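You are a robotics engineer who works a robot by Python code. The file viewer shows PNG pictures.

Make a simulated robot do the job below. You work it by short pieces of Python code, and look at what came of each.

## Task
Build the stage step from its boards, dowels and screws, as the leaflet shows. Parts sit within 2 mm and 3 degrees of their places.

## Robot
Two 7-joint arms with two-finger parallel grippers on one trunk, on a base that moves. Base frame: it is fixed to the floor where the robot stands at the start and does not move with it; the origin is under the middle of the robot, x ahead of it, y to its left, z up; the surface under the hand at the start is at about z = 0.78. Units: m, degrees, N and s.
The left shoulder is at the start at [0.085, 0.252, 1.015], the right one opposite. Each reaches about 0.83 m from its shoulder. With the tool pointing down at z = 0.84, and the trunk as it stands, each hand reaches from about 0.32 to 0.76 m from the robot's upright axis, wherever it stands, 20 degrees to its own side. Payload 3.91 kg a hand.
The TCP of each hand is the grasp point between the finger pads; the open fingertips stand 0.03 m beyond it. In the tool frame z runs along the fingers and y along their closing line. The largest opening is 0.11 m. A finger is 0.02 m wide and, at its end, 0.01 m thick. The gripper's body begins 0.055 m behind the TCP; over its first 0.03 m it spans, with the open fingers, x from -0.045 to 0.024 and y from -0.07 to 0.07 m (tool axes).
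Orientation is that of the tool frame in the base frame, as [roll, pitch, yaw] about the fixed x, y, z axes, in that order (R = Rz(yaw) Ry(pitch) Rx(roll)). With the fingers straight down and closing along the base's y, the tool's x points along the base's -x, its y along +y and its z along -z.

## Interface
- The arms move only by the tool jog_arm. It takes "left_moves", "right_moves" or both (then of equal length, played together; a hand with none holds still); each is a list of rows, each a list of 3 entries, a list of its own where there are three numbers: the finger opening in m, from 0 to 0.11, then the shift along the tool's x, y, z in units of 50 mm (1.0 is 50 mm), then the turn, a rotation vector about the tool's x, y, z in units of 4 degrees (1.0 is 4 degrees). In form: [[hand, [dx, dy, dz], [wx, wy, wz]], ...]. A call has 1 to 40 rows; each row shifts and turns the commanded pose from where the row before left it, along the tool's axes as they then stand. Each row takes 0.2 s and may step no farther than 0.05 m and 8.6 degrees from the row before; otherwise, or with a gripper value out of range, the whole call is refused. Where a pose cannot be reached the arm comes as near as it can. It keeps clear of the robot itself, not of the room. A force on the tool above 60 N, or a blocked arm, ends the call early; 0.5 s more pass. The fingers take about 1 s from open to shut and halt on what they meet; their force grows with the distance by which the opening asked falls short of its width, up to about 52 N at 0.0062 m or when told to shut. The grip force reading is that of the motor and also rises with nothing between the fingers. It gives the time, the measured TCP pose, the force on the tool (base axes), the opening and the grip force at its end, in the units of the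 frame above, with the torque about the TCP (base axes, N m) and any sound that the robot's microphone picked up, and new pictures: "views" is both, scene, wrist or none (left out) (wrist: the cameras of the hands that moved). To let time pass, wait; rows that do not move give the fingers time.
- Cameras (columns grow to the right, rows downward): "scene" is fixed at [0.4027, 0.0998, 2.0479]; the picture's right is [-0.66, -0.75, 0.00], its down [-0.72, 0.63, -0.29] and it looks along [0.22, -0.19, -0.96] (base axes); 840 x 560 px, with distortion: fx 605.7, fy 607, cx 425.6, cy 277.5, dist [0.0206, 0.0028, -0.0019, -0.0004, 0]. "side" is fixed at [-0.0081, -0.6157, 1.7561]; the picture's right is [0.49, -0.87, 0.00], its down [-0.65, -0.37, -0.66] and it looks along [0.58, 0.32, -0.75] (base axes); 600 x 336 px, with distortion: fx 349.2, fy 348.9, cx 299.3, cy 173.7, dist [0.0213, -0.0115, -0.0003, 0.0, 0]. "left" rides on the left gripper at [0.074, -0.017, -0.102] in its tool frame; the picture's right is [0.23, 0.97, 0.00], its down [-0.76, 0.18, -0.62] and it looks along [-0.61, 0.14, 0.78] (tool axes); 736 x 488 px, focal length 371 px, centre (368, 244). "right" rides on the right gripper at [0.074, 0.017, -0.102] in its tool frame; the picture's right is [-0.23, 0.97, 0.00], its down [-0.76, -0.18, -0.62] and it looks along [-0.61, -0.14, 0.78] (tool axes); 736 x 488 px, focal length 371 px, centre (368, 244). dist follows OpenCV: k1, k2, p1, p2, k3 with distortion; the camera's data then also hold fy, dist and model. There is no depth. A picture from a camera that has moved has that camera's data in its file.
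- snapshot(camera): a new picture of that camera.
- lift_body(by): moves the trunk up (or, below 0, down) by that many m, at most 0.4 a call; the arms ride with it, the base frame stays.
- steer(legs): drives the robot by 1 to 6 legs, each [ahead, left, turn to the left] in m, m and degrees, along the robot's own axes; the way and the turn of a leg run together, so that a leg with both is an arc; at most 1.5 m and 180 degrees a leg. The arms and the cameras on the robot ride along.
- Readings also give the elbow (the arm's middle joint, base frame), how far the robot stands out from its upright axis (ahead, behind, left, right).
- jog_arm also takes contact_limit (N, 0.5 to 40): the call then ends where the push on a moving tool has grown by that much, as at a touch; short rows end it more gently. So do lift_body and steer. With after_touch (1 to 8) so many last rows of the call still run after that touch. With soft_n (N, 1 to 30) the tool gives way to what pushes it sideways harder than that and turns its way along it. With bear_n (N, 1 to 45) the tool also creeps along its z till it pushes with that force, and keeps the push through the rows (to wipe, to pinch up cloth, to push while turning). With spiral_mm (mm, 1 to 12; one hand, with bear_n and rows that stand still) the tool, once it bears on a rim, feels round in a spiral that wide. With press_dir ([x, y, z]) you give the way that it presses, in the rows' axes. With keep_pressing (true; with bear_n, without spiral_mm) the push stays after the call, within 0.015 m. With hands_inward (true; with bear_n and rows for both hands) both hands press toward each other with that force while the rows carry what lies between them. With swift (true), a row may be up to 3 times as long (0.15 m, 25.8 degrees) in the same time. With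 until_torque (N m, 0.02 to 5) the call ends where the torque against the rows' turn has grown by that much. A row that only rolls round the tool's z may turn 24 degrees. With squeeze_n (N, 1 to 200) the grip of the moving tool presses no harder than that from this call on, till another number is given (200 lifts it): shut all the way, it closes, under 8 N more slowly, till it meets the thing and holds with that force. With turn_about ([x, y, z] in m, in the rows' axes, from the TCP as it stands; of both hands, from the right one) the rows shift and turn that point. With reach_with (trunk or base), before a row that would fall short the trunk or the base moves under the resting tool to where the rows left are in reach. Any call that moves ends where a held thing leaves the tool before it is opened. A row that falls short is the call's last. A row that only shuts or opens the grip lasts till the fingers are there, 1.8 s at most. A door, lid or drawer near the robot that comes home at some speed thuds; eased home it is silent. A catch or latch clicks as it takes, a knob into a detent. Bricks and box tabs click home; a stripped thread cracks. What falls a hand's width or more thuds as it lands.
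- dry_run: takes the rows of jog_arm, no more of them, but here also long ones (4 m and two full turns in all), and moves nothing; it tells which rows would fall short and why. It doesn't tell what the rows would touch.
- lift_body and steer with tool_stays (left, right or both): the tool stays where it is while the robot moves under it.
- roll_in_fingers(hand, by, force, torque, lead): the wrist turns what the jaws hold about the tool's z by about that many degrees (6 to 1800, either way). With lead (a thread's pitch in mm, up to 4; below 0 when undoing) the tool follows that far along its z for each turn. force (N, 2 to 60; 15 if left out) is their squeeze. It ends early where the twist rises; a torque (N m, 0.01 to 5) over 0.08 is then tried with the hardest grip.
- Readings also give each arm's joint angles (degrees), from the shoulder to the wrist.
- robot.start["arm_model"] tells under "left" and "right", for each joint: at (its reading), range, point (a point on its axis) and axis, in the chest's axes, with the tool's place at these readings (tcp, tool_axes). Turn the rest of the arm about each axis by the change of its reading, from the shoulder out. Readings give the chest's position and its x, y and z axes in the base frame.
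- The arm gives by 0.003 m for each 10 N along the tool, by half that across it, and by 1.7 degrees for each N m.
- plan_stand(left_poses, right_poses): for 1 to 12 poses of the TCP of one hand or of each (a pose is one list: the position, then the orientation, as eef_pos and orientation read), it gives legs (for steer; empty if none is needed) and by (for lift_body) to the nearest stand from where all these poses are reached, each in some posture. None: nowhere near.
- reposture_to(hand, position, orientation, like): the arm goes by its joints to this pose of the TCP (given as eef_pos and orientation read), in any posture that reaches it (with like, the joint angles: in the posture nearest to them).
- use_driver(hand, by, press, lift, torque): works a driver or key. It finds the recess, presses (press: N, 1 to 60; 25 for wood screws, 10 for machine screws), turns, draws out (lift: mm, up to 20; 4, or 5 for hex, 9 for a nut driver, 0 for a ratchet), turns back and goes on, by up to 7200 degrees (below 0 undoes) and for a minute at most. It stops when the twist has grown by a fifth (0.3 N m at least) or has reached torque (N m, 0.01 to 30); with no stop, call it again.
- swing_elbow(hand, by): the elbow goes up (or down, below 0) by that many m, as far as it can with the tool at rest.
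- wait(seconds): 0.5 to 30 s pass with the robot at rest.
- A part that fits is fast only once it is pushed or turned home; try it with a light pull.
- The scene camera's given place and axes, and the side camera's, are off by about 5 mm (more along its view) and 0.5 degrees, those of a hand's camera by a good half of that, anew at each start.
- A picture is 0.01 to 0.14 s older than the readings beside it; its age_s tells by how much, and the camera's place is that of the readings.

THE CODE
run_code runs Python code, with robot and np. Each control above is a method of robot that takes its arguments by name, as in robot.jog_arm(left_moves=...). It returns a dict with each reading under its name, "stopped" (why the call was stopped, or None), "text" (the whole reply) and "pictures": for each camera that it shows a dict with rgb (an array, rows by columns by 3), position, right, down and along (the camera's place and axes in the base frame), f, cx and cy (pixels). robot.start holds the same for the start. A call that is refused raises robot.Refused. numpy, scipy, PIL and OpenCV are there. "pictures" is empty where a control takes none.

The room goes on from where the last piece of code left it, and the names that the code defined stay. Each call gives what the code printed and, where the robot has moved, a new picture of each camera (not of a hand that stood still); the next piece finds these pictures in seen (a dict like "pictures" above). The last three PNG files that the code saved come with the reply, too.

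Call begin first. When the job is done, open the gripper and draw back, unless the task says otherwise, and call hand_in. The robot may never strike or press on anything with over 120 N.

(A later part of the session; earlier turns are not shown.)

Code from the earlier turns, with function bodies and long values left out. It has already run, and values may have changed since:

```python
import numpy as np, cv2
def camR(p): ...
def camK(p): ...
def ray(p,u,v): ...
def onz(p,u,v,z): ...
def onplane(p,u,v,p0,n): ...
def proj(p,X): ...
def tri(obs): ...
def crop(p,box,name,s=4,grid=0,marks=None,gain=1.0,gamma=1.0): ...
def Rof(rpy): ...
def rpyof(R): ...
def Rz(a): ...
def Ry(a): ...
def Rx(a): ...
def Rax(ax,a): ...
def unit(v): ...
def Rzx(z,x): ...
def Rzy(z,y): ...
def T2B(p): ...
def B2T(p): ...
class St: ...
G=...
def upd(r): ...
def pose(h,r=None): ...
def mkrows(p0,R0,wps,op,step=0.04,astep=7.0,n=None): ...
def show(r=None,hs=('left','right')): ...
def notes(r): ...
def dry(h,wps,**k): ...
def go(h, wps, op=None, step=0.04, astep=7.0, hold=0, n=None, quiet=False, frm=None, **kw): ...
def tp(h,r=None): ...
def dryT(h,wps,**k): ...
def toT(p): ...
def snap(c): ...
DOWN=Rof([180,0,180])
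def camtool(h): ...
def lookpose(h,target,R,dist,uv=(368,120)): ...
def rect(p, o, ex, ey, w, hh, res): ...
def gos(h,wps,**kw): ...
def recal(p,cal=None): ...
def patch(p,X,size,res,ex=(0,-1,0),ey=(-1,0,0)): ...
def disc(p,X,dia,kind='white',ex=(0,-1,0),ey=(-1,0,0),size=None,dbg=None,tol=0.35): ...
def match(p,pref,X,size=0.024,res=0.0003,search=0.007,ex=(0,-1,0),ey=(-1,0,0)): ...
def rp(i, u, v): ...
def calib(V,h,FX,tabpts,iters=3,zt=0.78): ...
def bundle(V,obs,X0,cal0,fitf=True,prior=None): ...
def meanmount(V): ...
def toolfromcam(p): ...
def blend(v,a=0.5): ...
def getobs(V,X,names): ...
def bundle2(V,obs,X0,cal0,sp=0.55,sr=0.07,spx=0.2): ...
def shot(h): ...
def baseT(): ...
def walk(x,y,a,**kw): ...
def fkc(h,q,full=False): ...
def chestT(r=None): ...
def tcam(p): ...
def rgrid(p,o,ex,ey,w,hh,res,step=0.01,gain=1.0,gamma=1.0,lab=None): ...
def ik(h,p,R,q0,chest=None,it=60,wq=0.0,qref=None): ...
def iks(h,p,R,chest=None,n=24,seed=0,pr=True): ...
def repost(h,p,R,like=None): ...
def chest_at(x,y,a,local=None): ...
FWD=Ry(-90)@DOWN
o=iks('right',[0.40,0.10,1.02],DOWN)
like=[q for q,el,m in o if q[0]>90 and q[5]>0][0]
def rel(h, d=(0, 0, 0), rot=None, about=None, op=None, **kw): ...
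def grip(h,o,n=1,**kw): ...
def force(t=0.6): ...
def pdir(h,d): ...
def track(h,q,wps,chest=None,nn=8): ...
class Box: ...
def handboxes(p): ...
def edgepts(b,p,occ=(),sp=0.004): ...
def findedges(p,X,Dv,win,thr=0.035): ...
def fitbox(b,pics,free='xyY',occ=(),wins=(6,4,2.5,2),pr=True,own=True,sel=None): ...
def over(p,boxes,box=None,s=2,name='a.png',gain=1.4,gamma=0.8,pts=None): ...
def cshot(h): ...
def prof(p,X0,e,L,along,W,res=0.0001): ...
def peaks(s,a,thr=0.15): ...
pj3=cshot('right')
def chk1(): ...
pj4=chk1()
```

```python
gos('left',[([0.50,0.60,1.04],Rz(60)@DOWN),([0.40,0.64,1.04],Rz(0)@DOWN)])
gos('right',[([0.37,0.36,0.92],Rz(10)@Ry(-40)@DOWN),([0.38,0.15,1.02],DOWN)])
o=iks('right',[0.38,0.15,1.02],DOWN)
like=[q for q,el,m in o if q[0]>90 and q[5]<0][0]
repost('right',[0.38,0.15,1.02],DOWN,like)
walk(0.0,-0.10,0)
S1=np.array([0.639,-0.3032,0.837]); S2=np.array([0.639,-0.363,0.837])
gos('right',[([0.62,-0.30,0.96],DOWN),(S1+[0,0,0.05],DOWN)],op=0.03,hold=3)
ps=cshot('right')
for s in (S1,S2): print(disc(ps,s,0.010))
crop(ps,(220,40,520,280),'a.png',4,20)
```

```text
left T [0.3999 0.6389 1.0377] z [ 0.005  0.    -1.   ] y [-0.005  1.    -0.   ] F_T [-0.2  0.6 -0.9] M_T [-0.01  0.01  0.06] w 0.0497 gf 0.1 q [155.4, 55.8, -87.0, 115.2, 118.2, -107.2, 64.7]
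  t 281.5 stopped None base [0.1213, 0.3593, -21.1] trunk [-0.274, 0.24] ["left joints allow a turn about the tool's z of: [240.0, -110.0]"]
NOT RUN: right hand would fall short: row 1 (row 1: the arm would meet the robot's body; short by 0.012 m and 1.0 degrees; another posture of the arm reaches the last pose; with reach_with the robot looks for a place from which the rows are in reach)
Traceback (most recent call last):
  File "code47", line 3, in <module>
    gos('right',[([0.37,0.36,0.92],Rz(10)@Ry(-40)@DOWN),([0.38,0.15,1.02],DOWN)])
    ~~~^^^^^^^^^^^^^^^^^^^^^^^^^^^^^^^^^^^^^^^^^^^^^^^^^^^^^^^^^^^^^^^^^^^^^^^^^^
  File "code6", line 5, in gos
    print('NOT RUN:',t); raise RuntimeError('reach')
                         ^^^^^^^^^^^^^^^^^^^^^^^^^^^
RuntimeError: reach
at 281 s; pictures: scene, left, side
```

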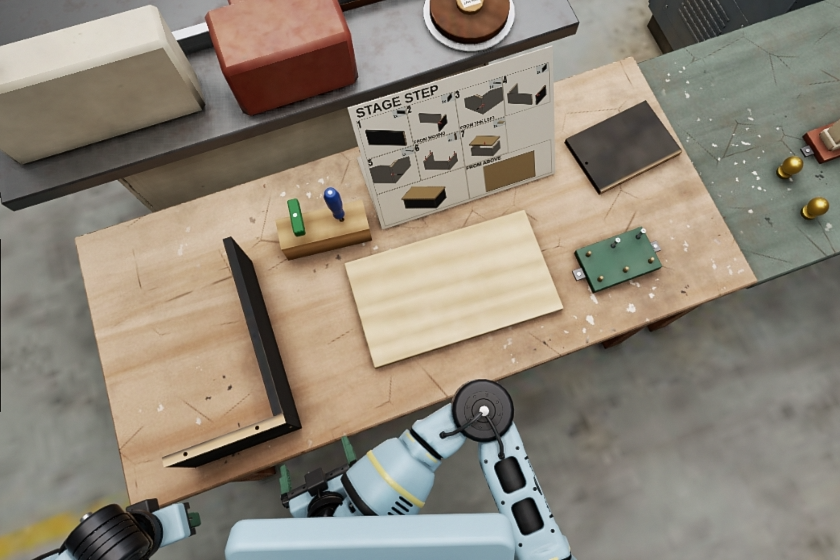

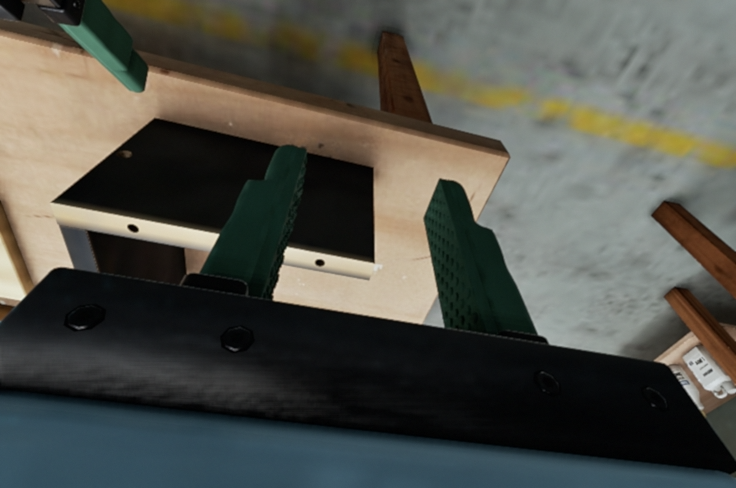

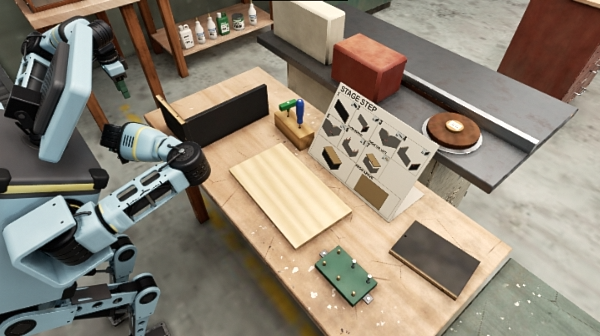

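```python
gos('right',[([0.42,0.30,0.91],Rz(10)@Ry(-40)@DOWN),([0.42,0.12,1.0],DOWN)])
o=iks('right',[0.42,0.12,1.01],DOWN)
like=[q for q,el,m in o if q[0]>90 and q[5]<0][0]
repost('right',[0.42,0.12,1.01],DOWN,like)
walk(0.0,-0.10,0)
S1=np.array([0.639,-0.3032,0.837]); S2=np.array([0.639,-0.363,0.837])
gos('right',[([0.62,-0.30,0.96],DOWN),(S1+[0,0,0.05],DOWN)],op=0.03,hold=3)
ps=cshot('right')
for s in (S1,S2): print(disc(ps,s,0.010))
crop(ps,(220,40,520,280),'a.png',4,20)
```

```text
right T [0.4206 0.1183 0.9993] z [ 0.003  0.004 -1.   ] y [-0.007  1.     0.003] F_T [ 0.4 -0.1  0.3] M_T [-0.04  0.   -0.01] w 0.1102 gf 0.1 q [138.5, 55.3, -76.3, 116.1, -71.0, 108.4, -115.6]
  t 284.0 stopped None base [0.1213, 0.3593, -21.1] trunk [-0.274, 0.24] ["right joints allow a turn about the tool's z of: [290.0, -60.0]"]
   q [-10. 127.  67. 115. 119. -92.  57.] elbow [ 0.23 -0.12  1.17] margin 20
   q [  -6.  128.   61.  115.  -59.   89. -125.] elbow [ 0.22 -0.12  1.19] margin 19
   q [ 152.   55.  -91.  115.  -66.  103. -118.] elbow [ 0.26 -0.13  1.12] margin 12
   q [ 152.   55.  -91.  115.  114. -103.   62.] elbow [ 0.26 -0.13  1.12] margin 12
right T [0.4202 0.1197 1.0093] z [ 0.004 -0.003 -1.   ] y [-0.003  1.    -0.003] F_T [ 0.  -0.4 -0.1] M_T [-0.02  0.02 -0.01] w 0.1102 gf 0.1 q [153.2, 55.1, -92.4, 114.9, 113.9, -102.0, 61.7]
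  t 290.2 stopped None base [0.1213, 0.3593, -21.1] trunk [-0.284, 0.23] []
base [-0.0009 -0.099   0.    ] None []
right T [ 0.6397 -0.3036  0.8889] z [-0.003  0.002 -1.   ] y [-0.002  1.     0.002] F_T [ 0.3  0.8 -0.4] M_T [0.03 0.01 0.01] w 0.0304 gf 0.1 q [135.1, 28.5, -97.3, 69.7, 99.5, -90.9, 40.4]
  t 297.1 stopped None base [-0.0363, -0.0924, -21.0] trunk [-0.275, 0.239] ['left_mean force: [-0.31, -0.07, -0.04]', 'right_mean force: [0.11, -0.24, -0.18]', "right joints allow a turn about the tool's z of: [130.0, -210.0]"]
(array([376.1755, 171.0742]), np.float64(0.010331911896188239), array([ 0.6403, -0.3034,  0.837 ]))
(array([255.9613, 195.779 ]), np.float64(0.010297348653199248), array([ 0.6402, -0.3638,  0.837 ]))
at 297 s; pictures: scene, right, left, side, a.png
```

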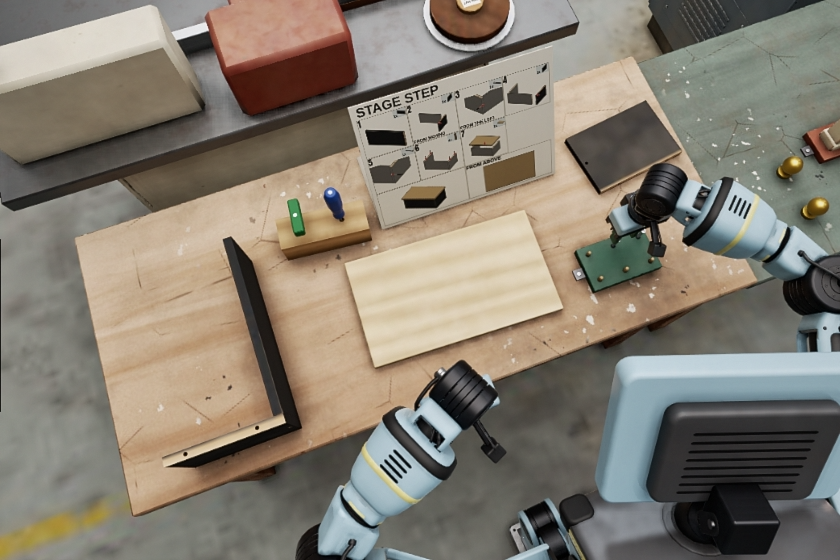

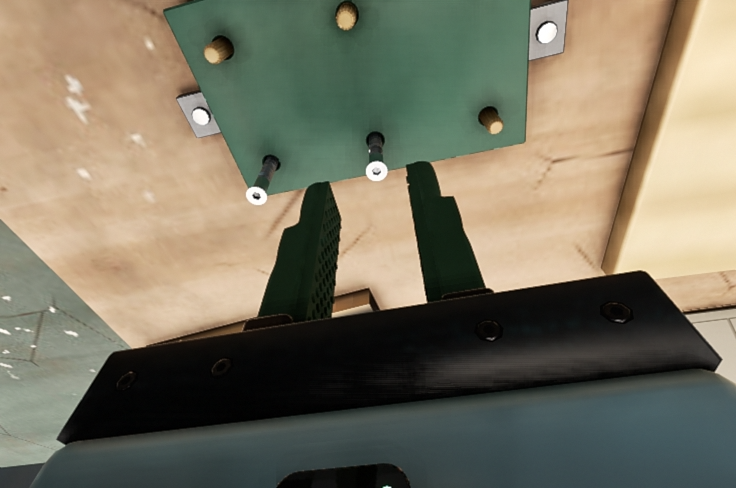

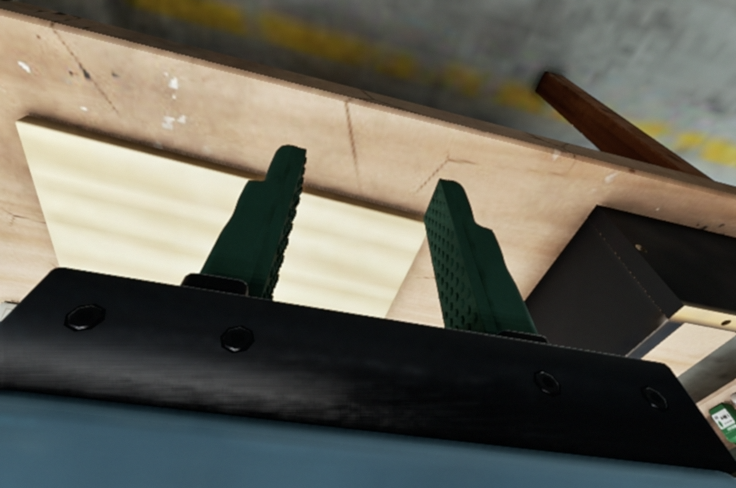

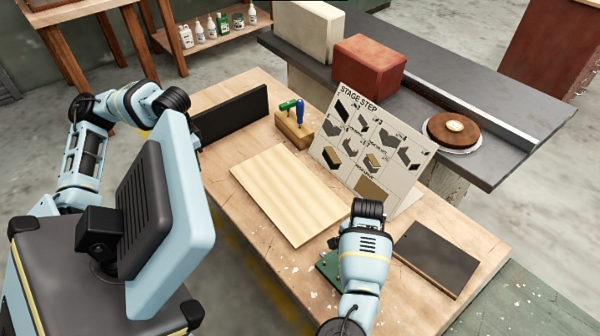

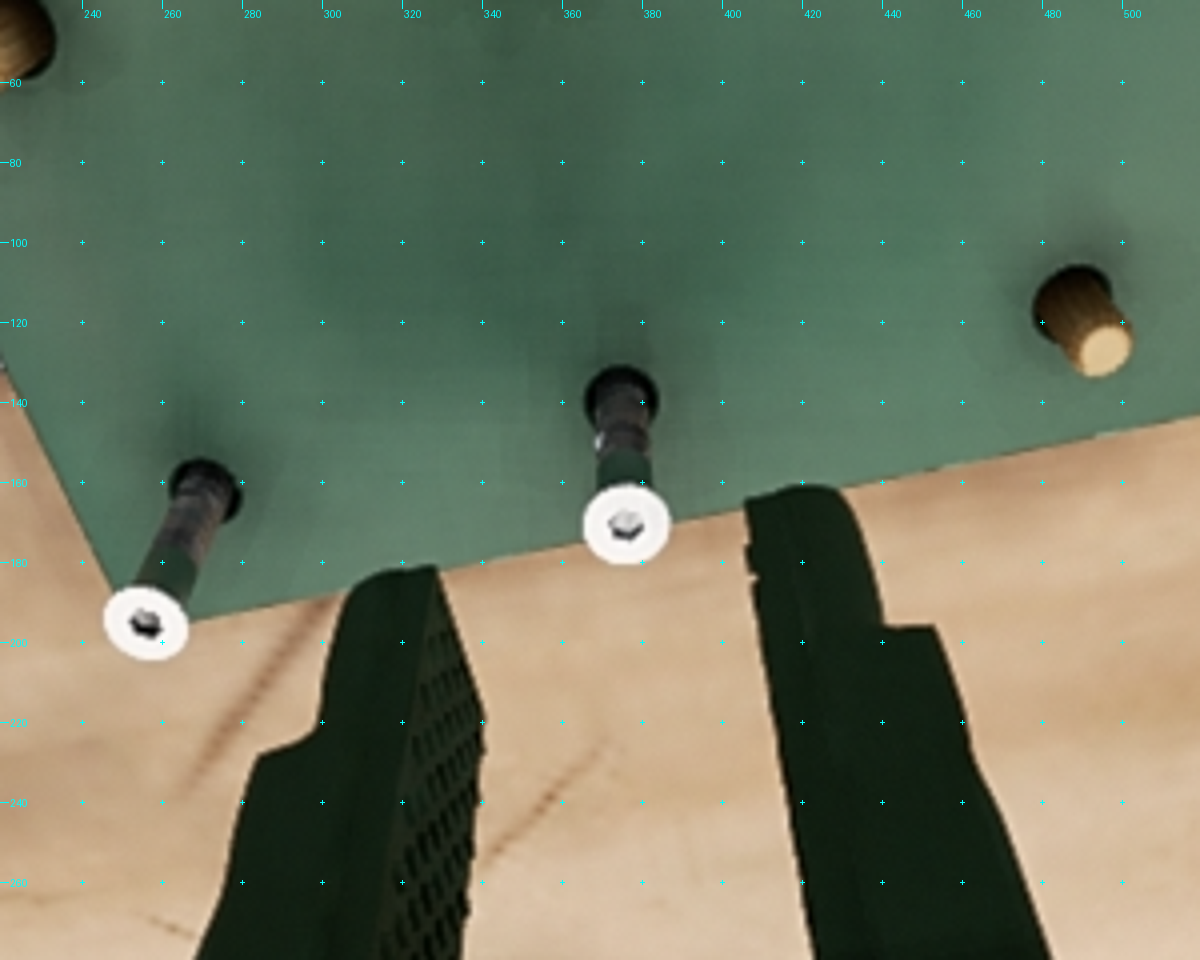

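```python
def tcam(p):
    q=dict(p); q['tool']=(np.zeros(3),np.eye(3)); q.pop('_g',None); return recal(q)
def roll(h,a,**kw):
    n=int(np.ceil(abs(a)/15)); rows=[[G.open[h],[0,0,0],[0,0,a/n/4]]]*n+[[G.open[h],[0,0,0],[0,0,0]]]*2
    return upd(robot.jog_arm(**{h+'_moves':rows},**kw))
def rolled(p,a):
    q=dict(p); q['tool']=(np.zeros(3),Rz(a)); q.pop('_g',None); return recal(q)
rel('right',[0,0,-0.016],hold=2)
pa=cshot('right'); da=disc(pa,S1,0.010)
roll('right',-90); pb=cshot('right'); db=disc(pb,S1,0.010)
roll('right',90); pc=cshot('right'); dc=disc(pc,S1,0.010)
print(da,db,dc)
print(tri([(rolled(pa,0),*da[0]),(rolled(pb,-90),*db[0])]),tri([(rolled(pc,0),*dc[0]),(rolled(pb,-90),*db[0])]))
show(hs=('right',))
```

```text
right T [ 0.638  -0.3049  0.8713] z [-0.003  0.002 -1.   ] y [-0.002  1.     0.002] F_T [ 0.8 -0.1  0. ] M_T [-0.01 -0.    0.01] w 0.0304 gf 0.0 q [135.6, 28.5, -99.9, 70.2, 100.6, -88.6, 40.5]
  t 297.8 stopped None base [-0.0364, -0.0923, -21.0] trunk [-0.275, 0.239] ['left_mean force: [0.06, 0.25, 0.3]', 'right_mean force: [0.12, 0.06, -0.3]', "right joints allow a turn about the tool's z of: [130.0, -210.0]"]
(array([375.9594, 188.0598]), np.float64(0.010212922378276678), array([ 0.6398, -0.3039,  0.837 ])) (array([372.605 , 191.4169]), np.float64(0.01014537750881605), array([ 0.6392, -0.3029,  0.837 ])) (array([373.3468, 187.0489]), np.float64(0.010252738990793389), array([ 0.64  , -0.3027,  0.837 ]))
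(array([-0.0003,  0.0014,  0.032 ]), [9.799039074740928e-05, 9.799039074740862e-05]) (array([0.0002, 0.0007, 0.0315]), [0.0006264992229607655, 0.0006264992229607563])
right T [ 0.6387 -0.3027  0.8701] z [-0.    -0.002 -1.   ] y [ 0.002  1.    -0.002] F_T [ 0.8 -0.3  0. ] M_T [-0.   -0.02  0.02] w 0.0304 gf 0.1 q [135.3, 28.2, -99.9, 70.1, 100.1, -88.6, 40.9]
  t 301.5 stopped None base [-0.0363, -0.0924, -21.0] trunk [-0.275, 0.239] ['left_mean force: [-0.02, 0.08, 0.4]', 'right_mean force: [-0.16, -0.59, -0.16]', "right joints allow a turn about the tool's z of: [130.0, -210.0]"]
at 302 s; pictures: scene, right, side
```

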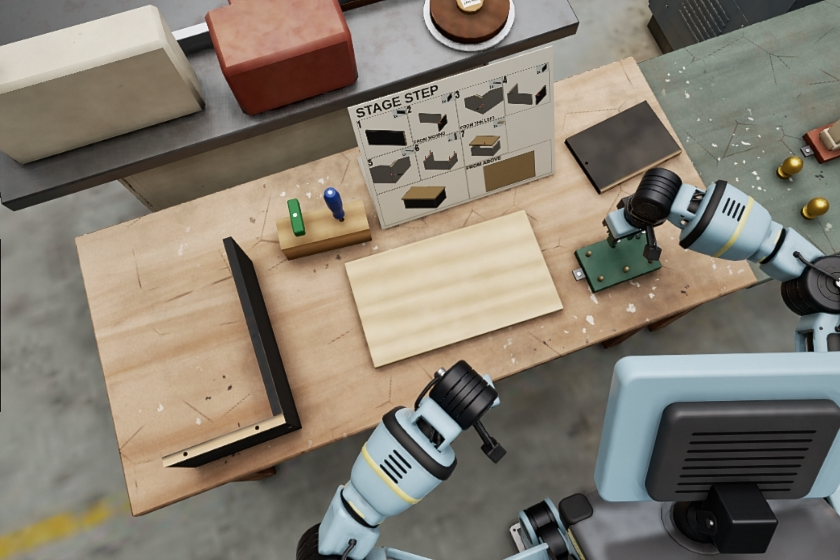

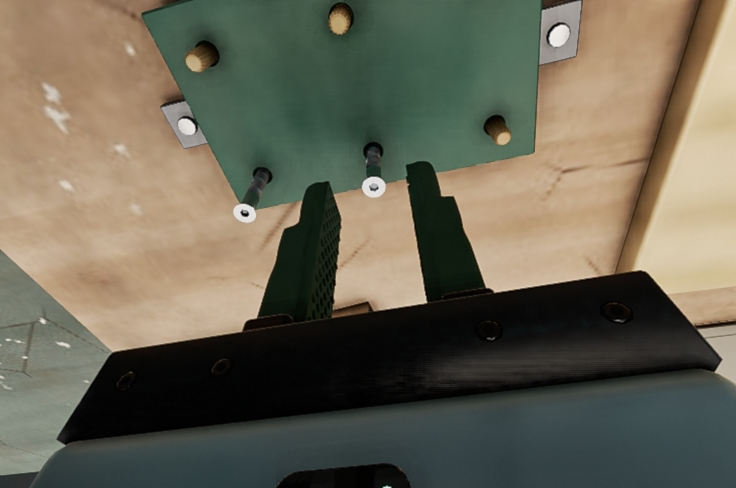

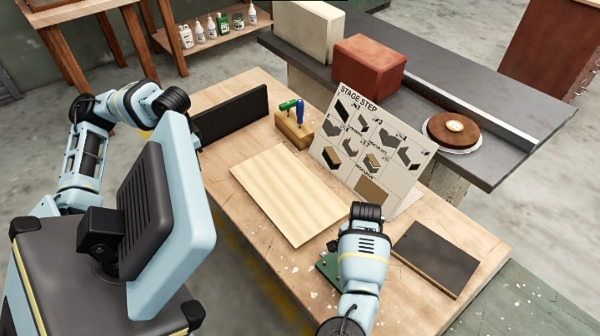

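```python
rel('right',[0,0,-0.0145],step=0.005,hold=2)
pa=cshot('right'); d=disc(pa,S1,0.010); print(d, onz(tcam(pa),*d[0],0.0175) if d else None)
grip('right',0.0,n=4,squeeze_n=35)
force()
rel('right',[0,0,0.03],step=0.004,contact_limit=8,hold=1)
rel('right',[0,0,0.06],step=0.02,hold=2)
pa=cshot('right')
crop(pa,(300,100,450,260),'a.png',7,10,gain=1.3,gamma=0.8)
```

```text
right T [ 0.6381 -0.3049  0.8558] z [ 0.    -0.002 -1.   ] y [ 0.     1.    -0.002] F_T [ 0.1  0.5 -0.1] M_T [-0.02  0.02  0.01] w 0.0304 gf 0.1 q [133.8, 28.6, -100.0, 70.7, 99.1, -87.2, 41.1]
  t 302.6 stopped None base [-0.0363, -0.0924, -21.0] trunk [-0.275, 0.239] ['left_mean force: [0.16, -0.15, 0.37]', 'right_mean force: [0.12, 0.16, -0.17]', "right joints allow a turn about the tool's z of: [130.0, -210.0]"]
(array([375.3806, 208.0304]), np.float64(0.010177955067677045), array([ 0.6392, -0.3041,  0.837 ])) [-0.0007  0.0007  0.0175]
right T [ 0.6384 -0.3042  0.856 ] z [ 0.    -0.003 -1.   ] y [-0.     1.    -0.003] F_T [ 0.8 -0.1  0.5] M_T [ 0.01  0.   -0.02] w 0.0087 gf 33.3 q [133.8, 28.4, -100.0, 70.6, 99.1, -87.3, 41.2]
  t 304.4 stopped None base [-0.0363, -0.0924, -21.0] trunk [-0.275, 0.239] ['left_mean force: [0.19, 0.0, 0.11]', 'right_mean force: [-0.09, 0.06, 0.17]', "right joints allow a turn about the tool's z of: [130.0, -210.0]"]
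left F [0.4 0.3 0.1] M [-0.    0.01 -0.01] right F [-0.1  0.2  0.1] M [ 0.01 -0.01  0.02]
right T [ 0.638  -0.3032  0.8842] z [ 0.    -0.002 -1.   ] y [ 0.     1.    -0.002] F_T [-0.5  0.4  0.4] M_T [-0.04  0.04 -0.01] w 0.0087 gf 32.6 q [135.9, 28.3, -98.4, 69.7, 100.0, -90.5, 40.7]
  t 307.0 stopped None base [-0.0363, -0.0923, -21.0] trunk [-0.275, 0.239] ["right joints allow a turn about the tool's z of: [130.0, -210.0]"]
right T [ 0.6387 -0.3055  0.9452] z [-0.007  0.    -1.   ] y [-0.  1.  0.] F_T [ 0.2  0.4 -1. ] M_T [0.01 0.03 0.04] w 0.0087 gf 32.8 q [139.6, 27.0, -95.7, 66.1, 101.9, -96.5, 39.1]
  t 308.1 stopped None base [-0.0363, -0.0924, -21.0] trunk [-0.275, 0.239] ['left_mean force: [-0.35, 0.1, 0.16]', 'right_mean force: [-0.01, 0.07, 0.49]', "right joints allow a turn about the tool's z of: [130.0, -210.0]"]
at 308 s; pictures: scene, right, side, a.png
```

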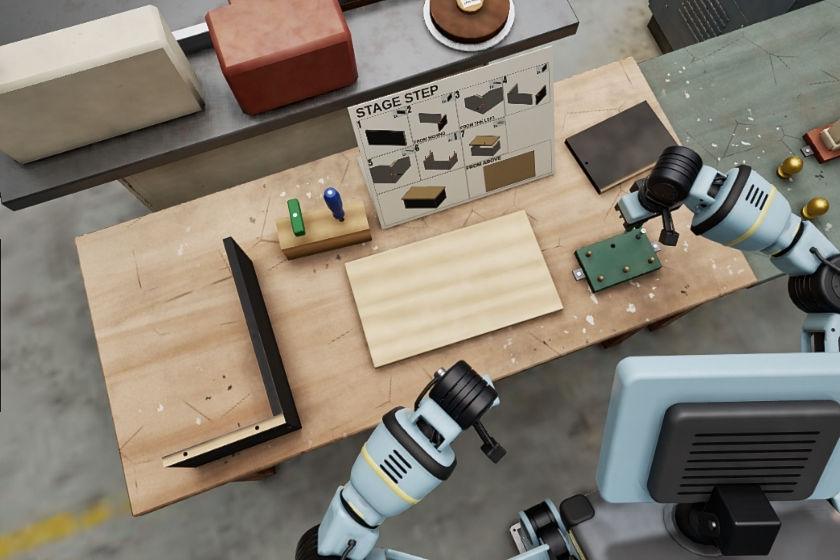

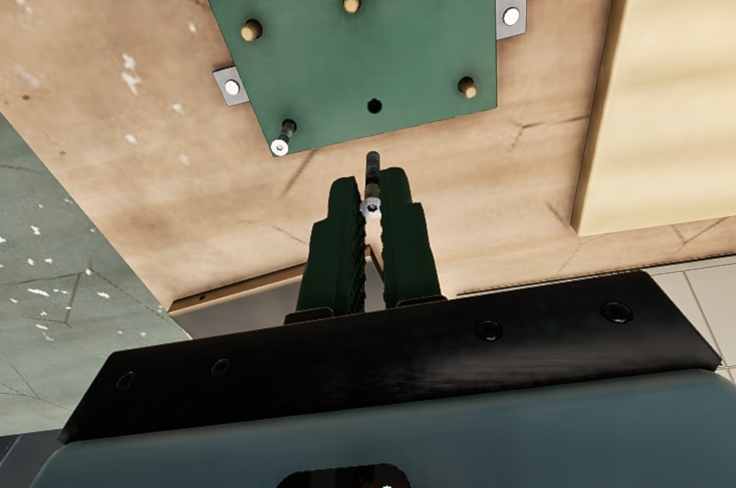

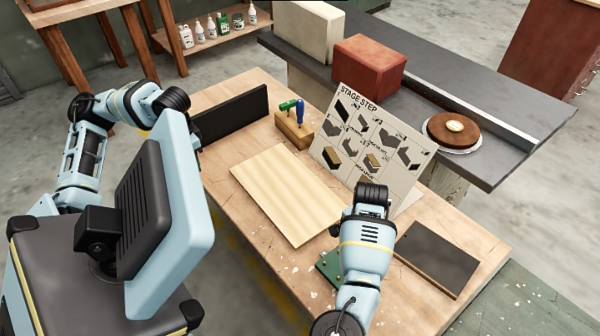

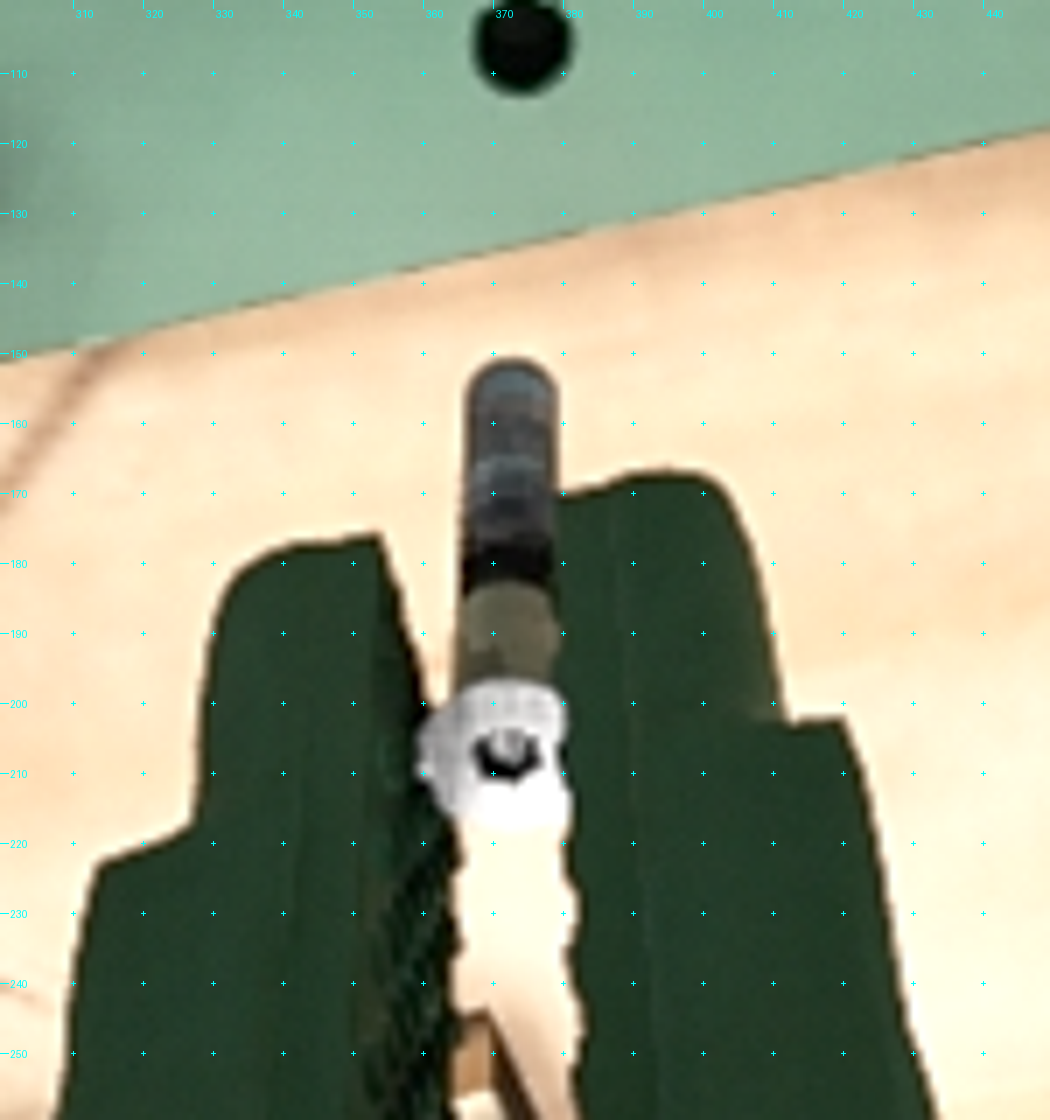

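```python
gos('right',[([0.45,-0.30,1.02],DOWN)],step=0.03)
walk(-0.10,-0.10,0)
walk(-0.10,0.88,0)
walk(-0.10,0.88,-60)
show()
ch=chest_at(0.07,0.88,-60)
for x in (0.33,0.47):
    print(x); iks('right',[x,0.46,0.856],FWD,ch)
print('holder'); iks('left',[0.59,0.46,0.905],DOWN,ch)
```

```text
right T [ 0.449  -0.2994  1.0177] z [ 0.003  0.002 -1.   ] y [0.002 1.    0.002] F_T [-0.4  0.7 -0.3] M_T [-0.02 -0.02  0.01] w 0.0087 gf 32.8 q [153.1, 45.3, -89.9, 110.3, 115.7, -101.4, 67.7]
  t 310.0 stopped None base [-0.0364, -0.0923, -21.0] trunk [-0.275, 0.239] ["right joints allow a turn about the tool's z of: [110.0, -240.0]"]
base [-0.1004 -0.0973  0.    ] None []
base [-0.102   0.8899 -0.5   ] None []
base [ -0.0991   0.8773 -58.4   ] None []
left T [0.3412 0.6603 1.0385] z [ 0.004 -0.004 -1.   ] y [0.849 0.528 0.002] F_T [-0.  -0.2  0.1] M_T [0.01 0.   0.  ] w 0.0497 gf 0.0 q [155.0, 55.6, -86.3, 115.1, 118.2, -107.7, 65.1]
right T [-0.0362  0.3922  1.0192] z [ 0.002 -0.003 -1.   ] y [0.854 0.521 0.   ] F_T [ 0.3 -0.1  0.5] M_T [-0.    0.01  0.  ] w 0.0087 gf 32.7 q [153.1, 45.2, -89.9, 110.5, 115.7, -101.3, 67.7]
  t 323.5 stopped None base [0.2219, 0.8545, -79.4] trunk [-0.273, 0.241] []
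0.33
   q [106.  40. -98. 121. 135.  25. -67.] elbow [-0.15  0.37  0.92] margin 23
   q [  45.    4.  -23.  121. -124.   48.  145.] elbow [-0.08  0.61  0.69] margin 23
   q [105.  40. -98. 121. -45. -25. 113.] elbow [-0.15  0.37  0.92] margin 23
   q [ 78.  37. -67. 121.   5. -16.  49.] elbow [-0.16  0.42  0.82] margin 23
   q [ 46.   6. -24. 121.  56. -46. -33.] elbow [-0.08  0.6   0.69] margin 23
   q [ 58.  25. -43. 121.  47. -27.  -8.] elbow [-0.14  0.5   0.74] margin 23
   q [  70.   34.  -57.  121. -153.   18. -158.] elbow [-0.16  0.45  0.79] margin 11
   q [-55. 145.  59. 121. -55. -39. 135.] elbow [-0.11  0.35  1.  ] margin 2
0.47
   q [ 117.   15. -108.   96.  -47.  -30.  131.] elbow [0.   0.37 0.96] margin 38
   q [ 87.  15. -71.  96.   5. -15.  48.] elbow [-0.02  0.43  0.82] margin 38
   q [ 111.   17. -100.   96.  137.   25.  -60.] elbow [-0.01  0.38  0.93] margin 27
   q [ 67.   2. -44.  96.  46. -28. -18.] elbow [-0.    0.52  0.74] margin 25
   q [  62.   -4.  -36.   96. -131.   34.  150.] elbow [0.02 0.56 0.73] margin 19
   q [  81.   12.  -62.   96. -155.   17. -159.] elbow [-0.02  0.45  0.79] margin 9
holder
   q [ 140.   34. -101.   74.  103.  -91.  100.] elbow [0.61 0.77 1.09] margin 24
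   q [ 140.   34. -100.   74.  -78.   91.  -80.] elbow [0.61 0.77 1.08] margin 24
   q [-40. 146.  79.  74. 103. -91. 100.] elbow [0.61 0.77 1.08] margin 1
   q [-40. 146.  78.  74. -77.  91. -80.] elbow [0.61 0.77 1.09] margin 1
at 323 s; pictures: scene, right, left, side
```

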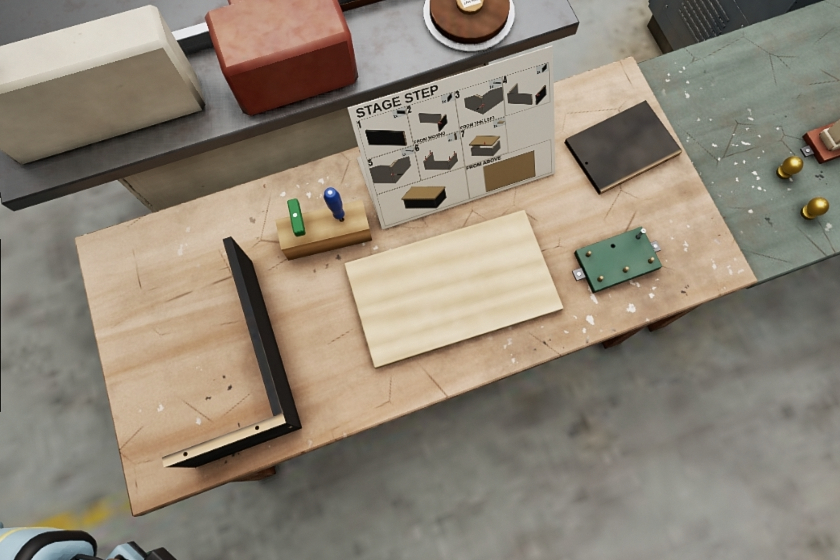

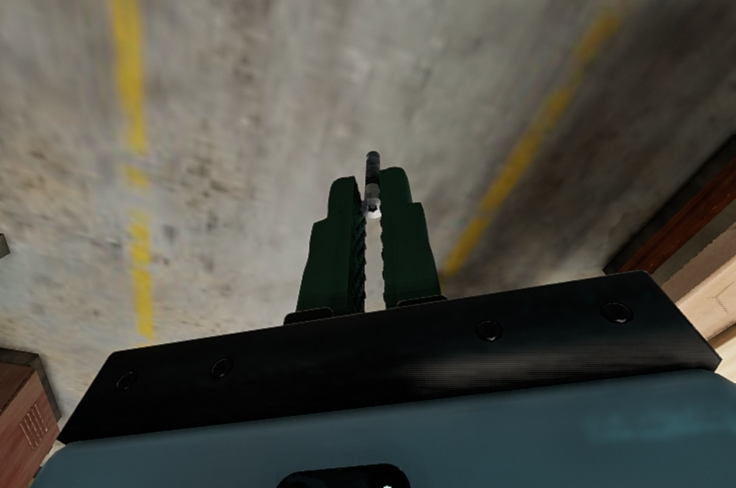

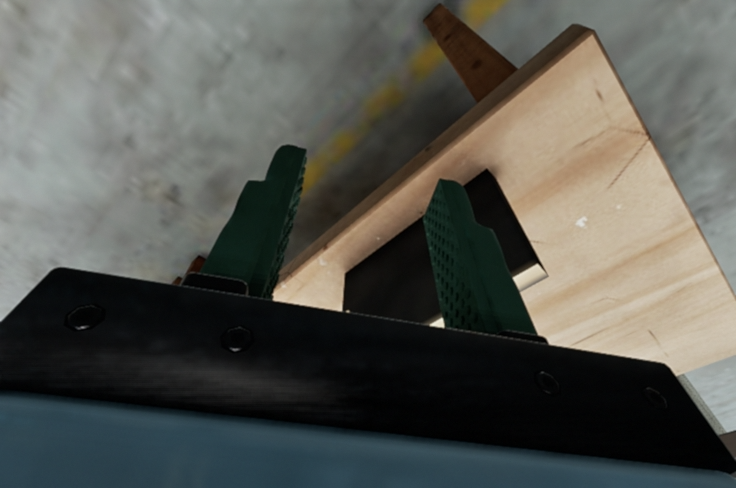

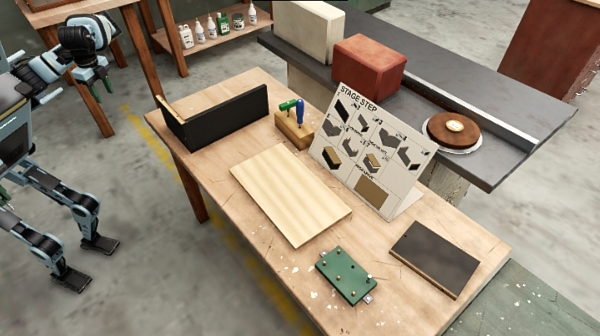

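```python
repost('right',[0.15,0.46,0.87],FWD,[48,10,-28,121,54,-42,-28])
walk(0.06,0.88,-60)
show()
print(dryT('right',[([0.33,0.46,0.856],FWD),([0.47,0.46,0.856],FWD)],step=0.03))
print(dryT('left',[([0.59,0.46,1.02],DOWN),([0.59,0.46,0.905],DOWN)],step=0.03,astep=8))
```

```text
code52:2: UserWarning: Gimbal lock detected. Setting third angle to zero since it is not possible to uniquely determine all angles.
  repost('right',[0.15,0.46,0.87],FWD,[48,10,-28,121,54,-42,-28])
right T [0.1491 0.4592 0.8697] z [ 1.     0.007 -0.001] y [-0.007  1.    -0.002] F_T [-0.9 -0.1  0.1] M_T [0.   0.   0.01] w 0.0087 gf 33.5 q [104.5, 45.1, -95.4, 125.5, 140.2, 24.8, -72.1]
  t 328.9 stopped None base [0.2219, 0.8545, -79.4] trunk [-0.273, 0.241] []
base [  0.0607   0.8856 -60.5   ] None []
left T [0.4934 0.6499 1.039 ] z [ 0.003 -0.002 -1.   ] y [0.863 0.506 0.002] F_T [0.4 0.7 0. ] M_T [ 0.   -0.01  0.  ] w 0.0497 gf 0.1 q [155.0, 55.6, -86.3, 115.1, 118.2, -107.6, 65.1]
right T [0.298  0.4551 0.8697] z [ 1.    -0.028 -0.002] y [ 0.028  1.    -0.   ] F_T [-0.   0.4 -0.3] M_T [-0.04  0.    0.  ] w 0.0087 gf 33.5 q [104.5, 45.1, -95.4, 125.5, 140.2, 24.8, -72.1]
  t 331.1 stopped None base [0.374, 0.805, -81.5] trunk [-0.274, 0.241] []
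every row is in reach
every row is in reach
at 331 s; pictures: scene, right, left, side
```

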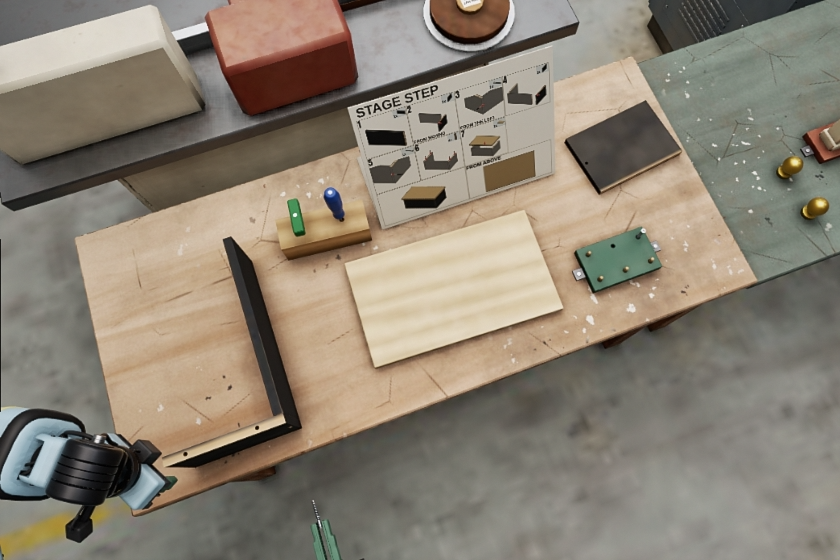

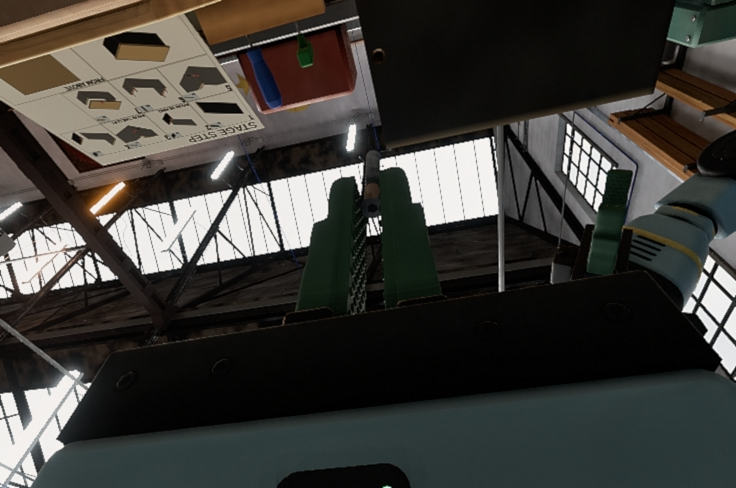

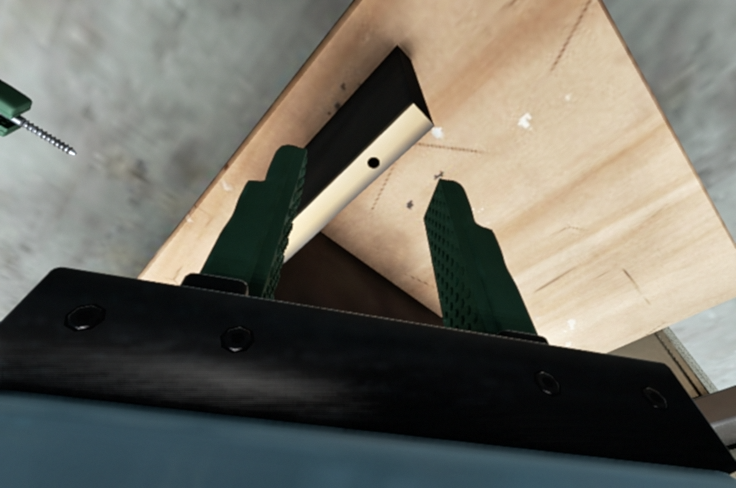

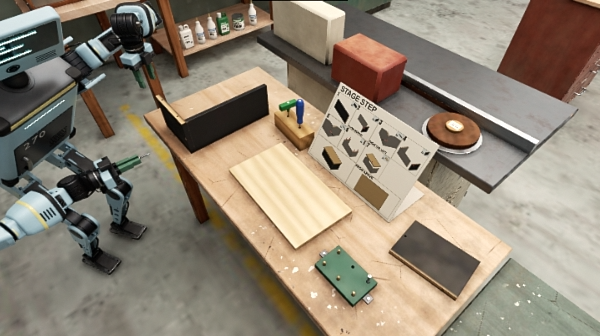

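```python
RD=FWD@Rz(90)
gos('right',[([0.33,0.4595,0.856],RD)],astep=7)
gos('right',[([0.42,0.4595,0.8555],RD)],step=0.01,hold=2)
Rl=Rz(-80)@Ry(-5)@DOWN
pp,_=lookpose('left',[0.485,0.46,0.856],Rl,0.245,uv=(368,110)); print(pp)
gos('left',[([0.47,0.55,1.03],Rl),(pp,Rl)],op=0.08,step=0.02,hold=3)
pl=cshot('left'); pr=cshot('right')
crop(pl,(250,20,500,200),'a.png',5,20,gain=1.3,gamma=0.8)
crop(pr,(290,70,450,240),'b.png',6,10,gain=1.3,gamma=0.8)
```

```text
right T [0.3296 0.4604 0.8556] z [1.    0.003 0.002] y [-0.002  0.005  1.   ] F_T [0.2 0.3 0.8] M_T [ 0.01 -0.01  0.  ] w 0.0087 gf 33.5 q [95.5, 39.3, -86.3, 119.5, 147.0, 19.4, 6.0]
  t 334.7 stopped None base [0.3743, 0.8049, -81.5] trunk [-0.274, 0.241] ["right joints allow a turn about the tool's z of: [180.0, -230.0]"]
right T [0.4198 0.4588 0.8557] z [1. 0. 0.] y [-0.    -0.003  1.   ] F_T [-0.1 -1.  -0.4] M_T [-0.01  0.04  0.01] w 0.0087 gf 33.6 q [101.1, 24.2, -89.4, 104.3, 147.8, 20.7, 9.7]
  t 337.2 stopped None base [0.3743, 0.8049, -81.5] trunk [-0.274, 0.241] ['left_mean force: [-0.03, -0.44, 0.02]', 'right_mean force: [0.75, 0.07, -0.39]', "right joints allow a turn about the tool's z of: [180.0, -240.0]"]
[0.4833 0.4732 0.9852]
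left T [0.4826 0.4721 0.9873] z [ 0.015 -0.088 -0.996] y [0.985 0.174 0.   ] F_T [-0.6  0.5  0.4] M_T [0.02 0.02 0.02] w 0.0796 gf 0.0 q [143.5, 32.6, -88.3, 88.9, 102.3, -97.7, 37.9]
  t 340.7 stopped None base [0.3743, 0.8049, -81.5] trunk [-0.274, 0.241] ['left_mean force: [0.1, -0.29, 0.11]', 'right_mean force: [-0.21, 0.11, -0.33]', "left joints allow a turn about the tool's z of: [210.0, -140.0]"]
at 341 s; pictures: scene, right, left, side, a.png, b.png
```

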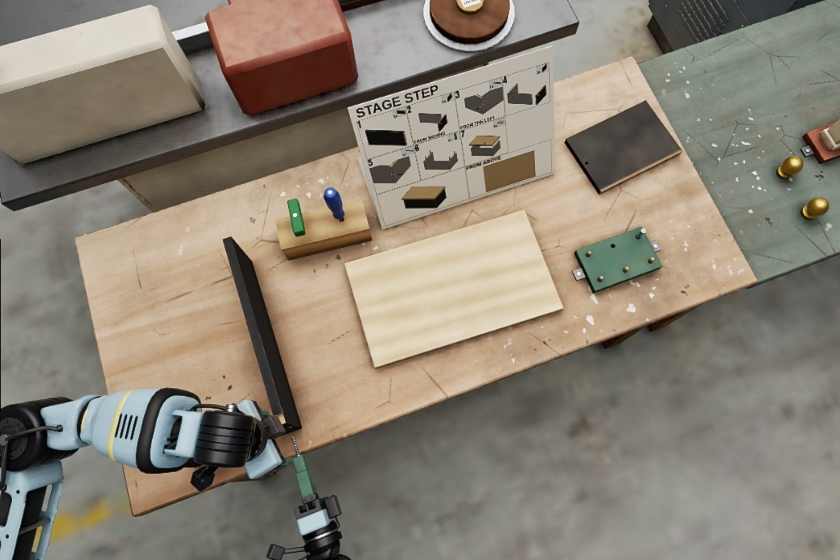

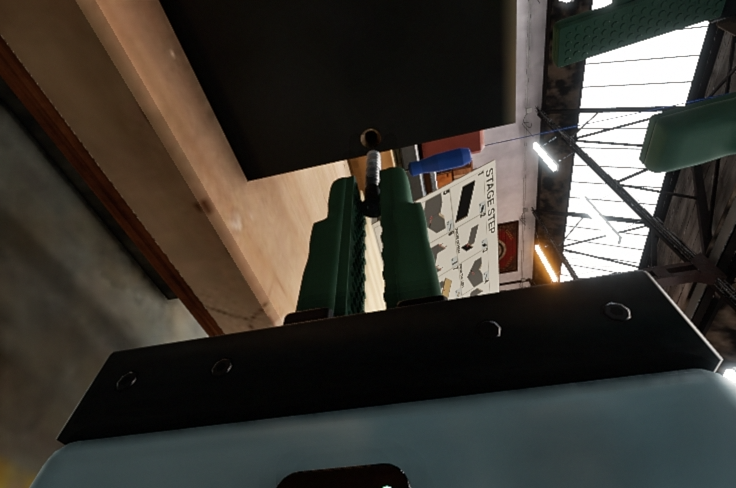

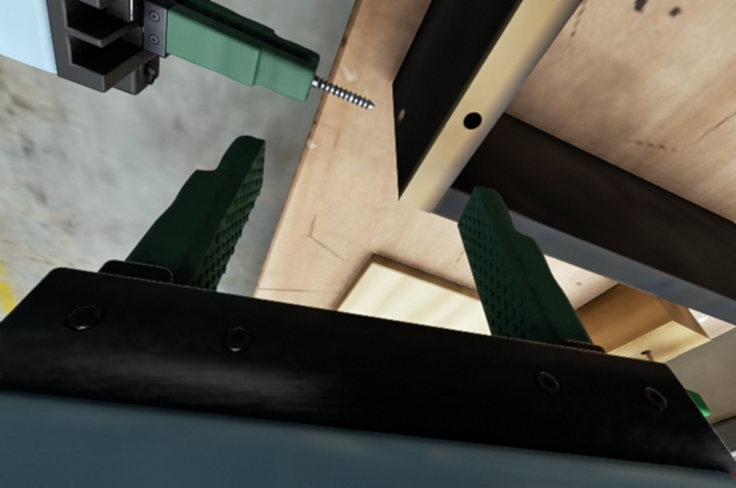

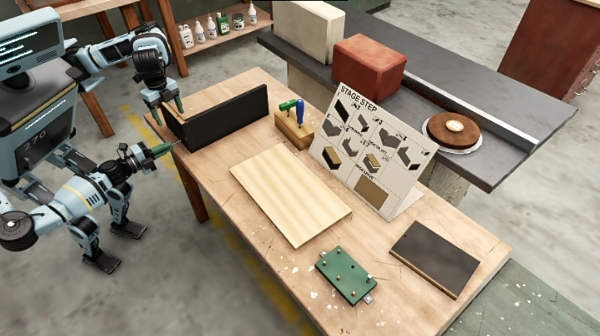

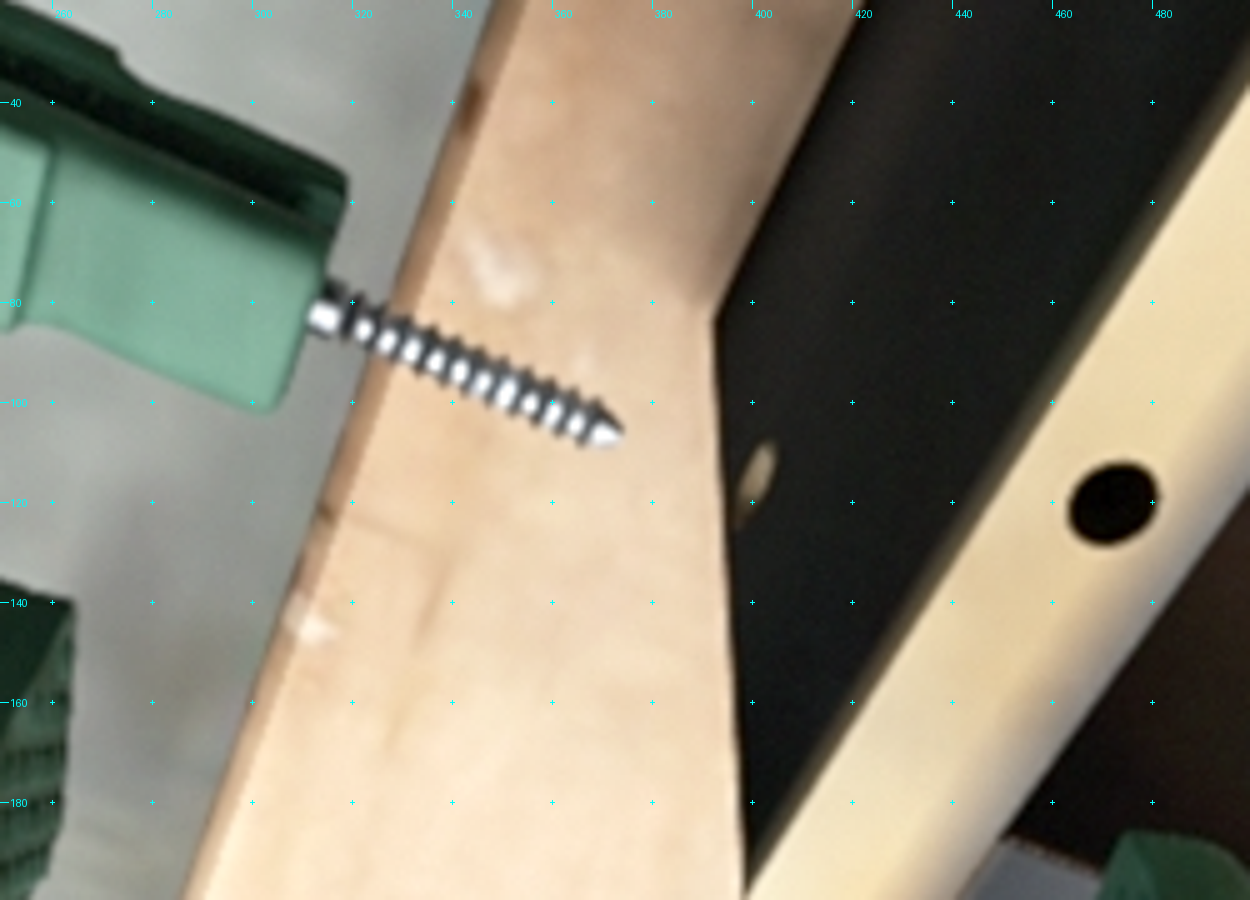

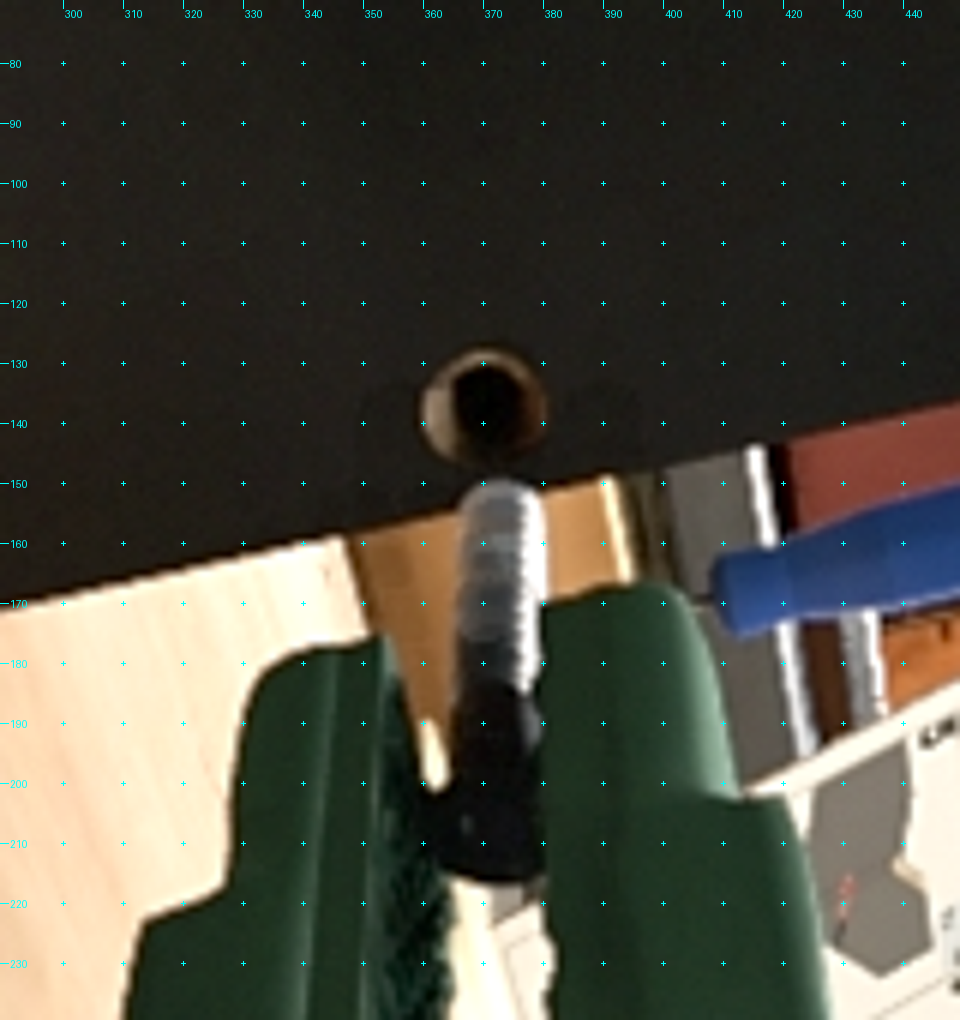

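```python
Hh=tri([(pl,400.6,116.3),(pr,370.2,137.5)]); print('hole',Hh)
def planeof(p,a,b):
    o,r1=ray(p,*a); _,r2=ray(p,*b); return o,unit(np.cross(r1,r2))
def line3(p1,a1,b1,p2,a2,b2):
    o1,n1=planeof(p1,a1,b1); o2,n2=planeof(p2,a2,b2); d=unit(np.cross(n1,n2)); d*=np.sign(d[0])
    return (lambda x: np.linalg.solve(np.array([n1,n2,[1,0,0]]),[n1@o1,n2@o2,x])),d
Lf,dd=line3(pl,(314.5,80.5),(374,105.7),pr,(371.9,207),(373.0,156))
print(dd,Lf(Hh[0][0]),Hh[0]-Lf(Hh[0][0]))
tipx=onplane(pl,374.5,106,Lf(0.49),[0,0,1]); print('tip',tipx,'tcp',tp('right')[0])
q=tcam(pr); print(proj(q,[[0,0,0.018],[0,0,0.068],[0,0,0.089]]))
```

```text
hole (array([0.5069, 0.4591, 0.8561]), [2.450566926209961e-05, 2.4505669262073017e-05])
[0.9995 0.0196 0.0265] [0.5069 0.4594 0.858 ] [ 0.     -0.0003 -0.0018]
tip [0.4891 0.459  0.8575] tcp [0.4195 0.4588 0.8556]
[[373.1164 206.1498]
 [371.9193 152.0405]
 [371.5546 135.5524]]
at 341 s; pictures: none, as the robot has not moved
```

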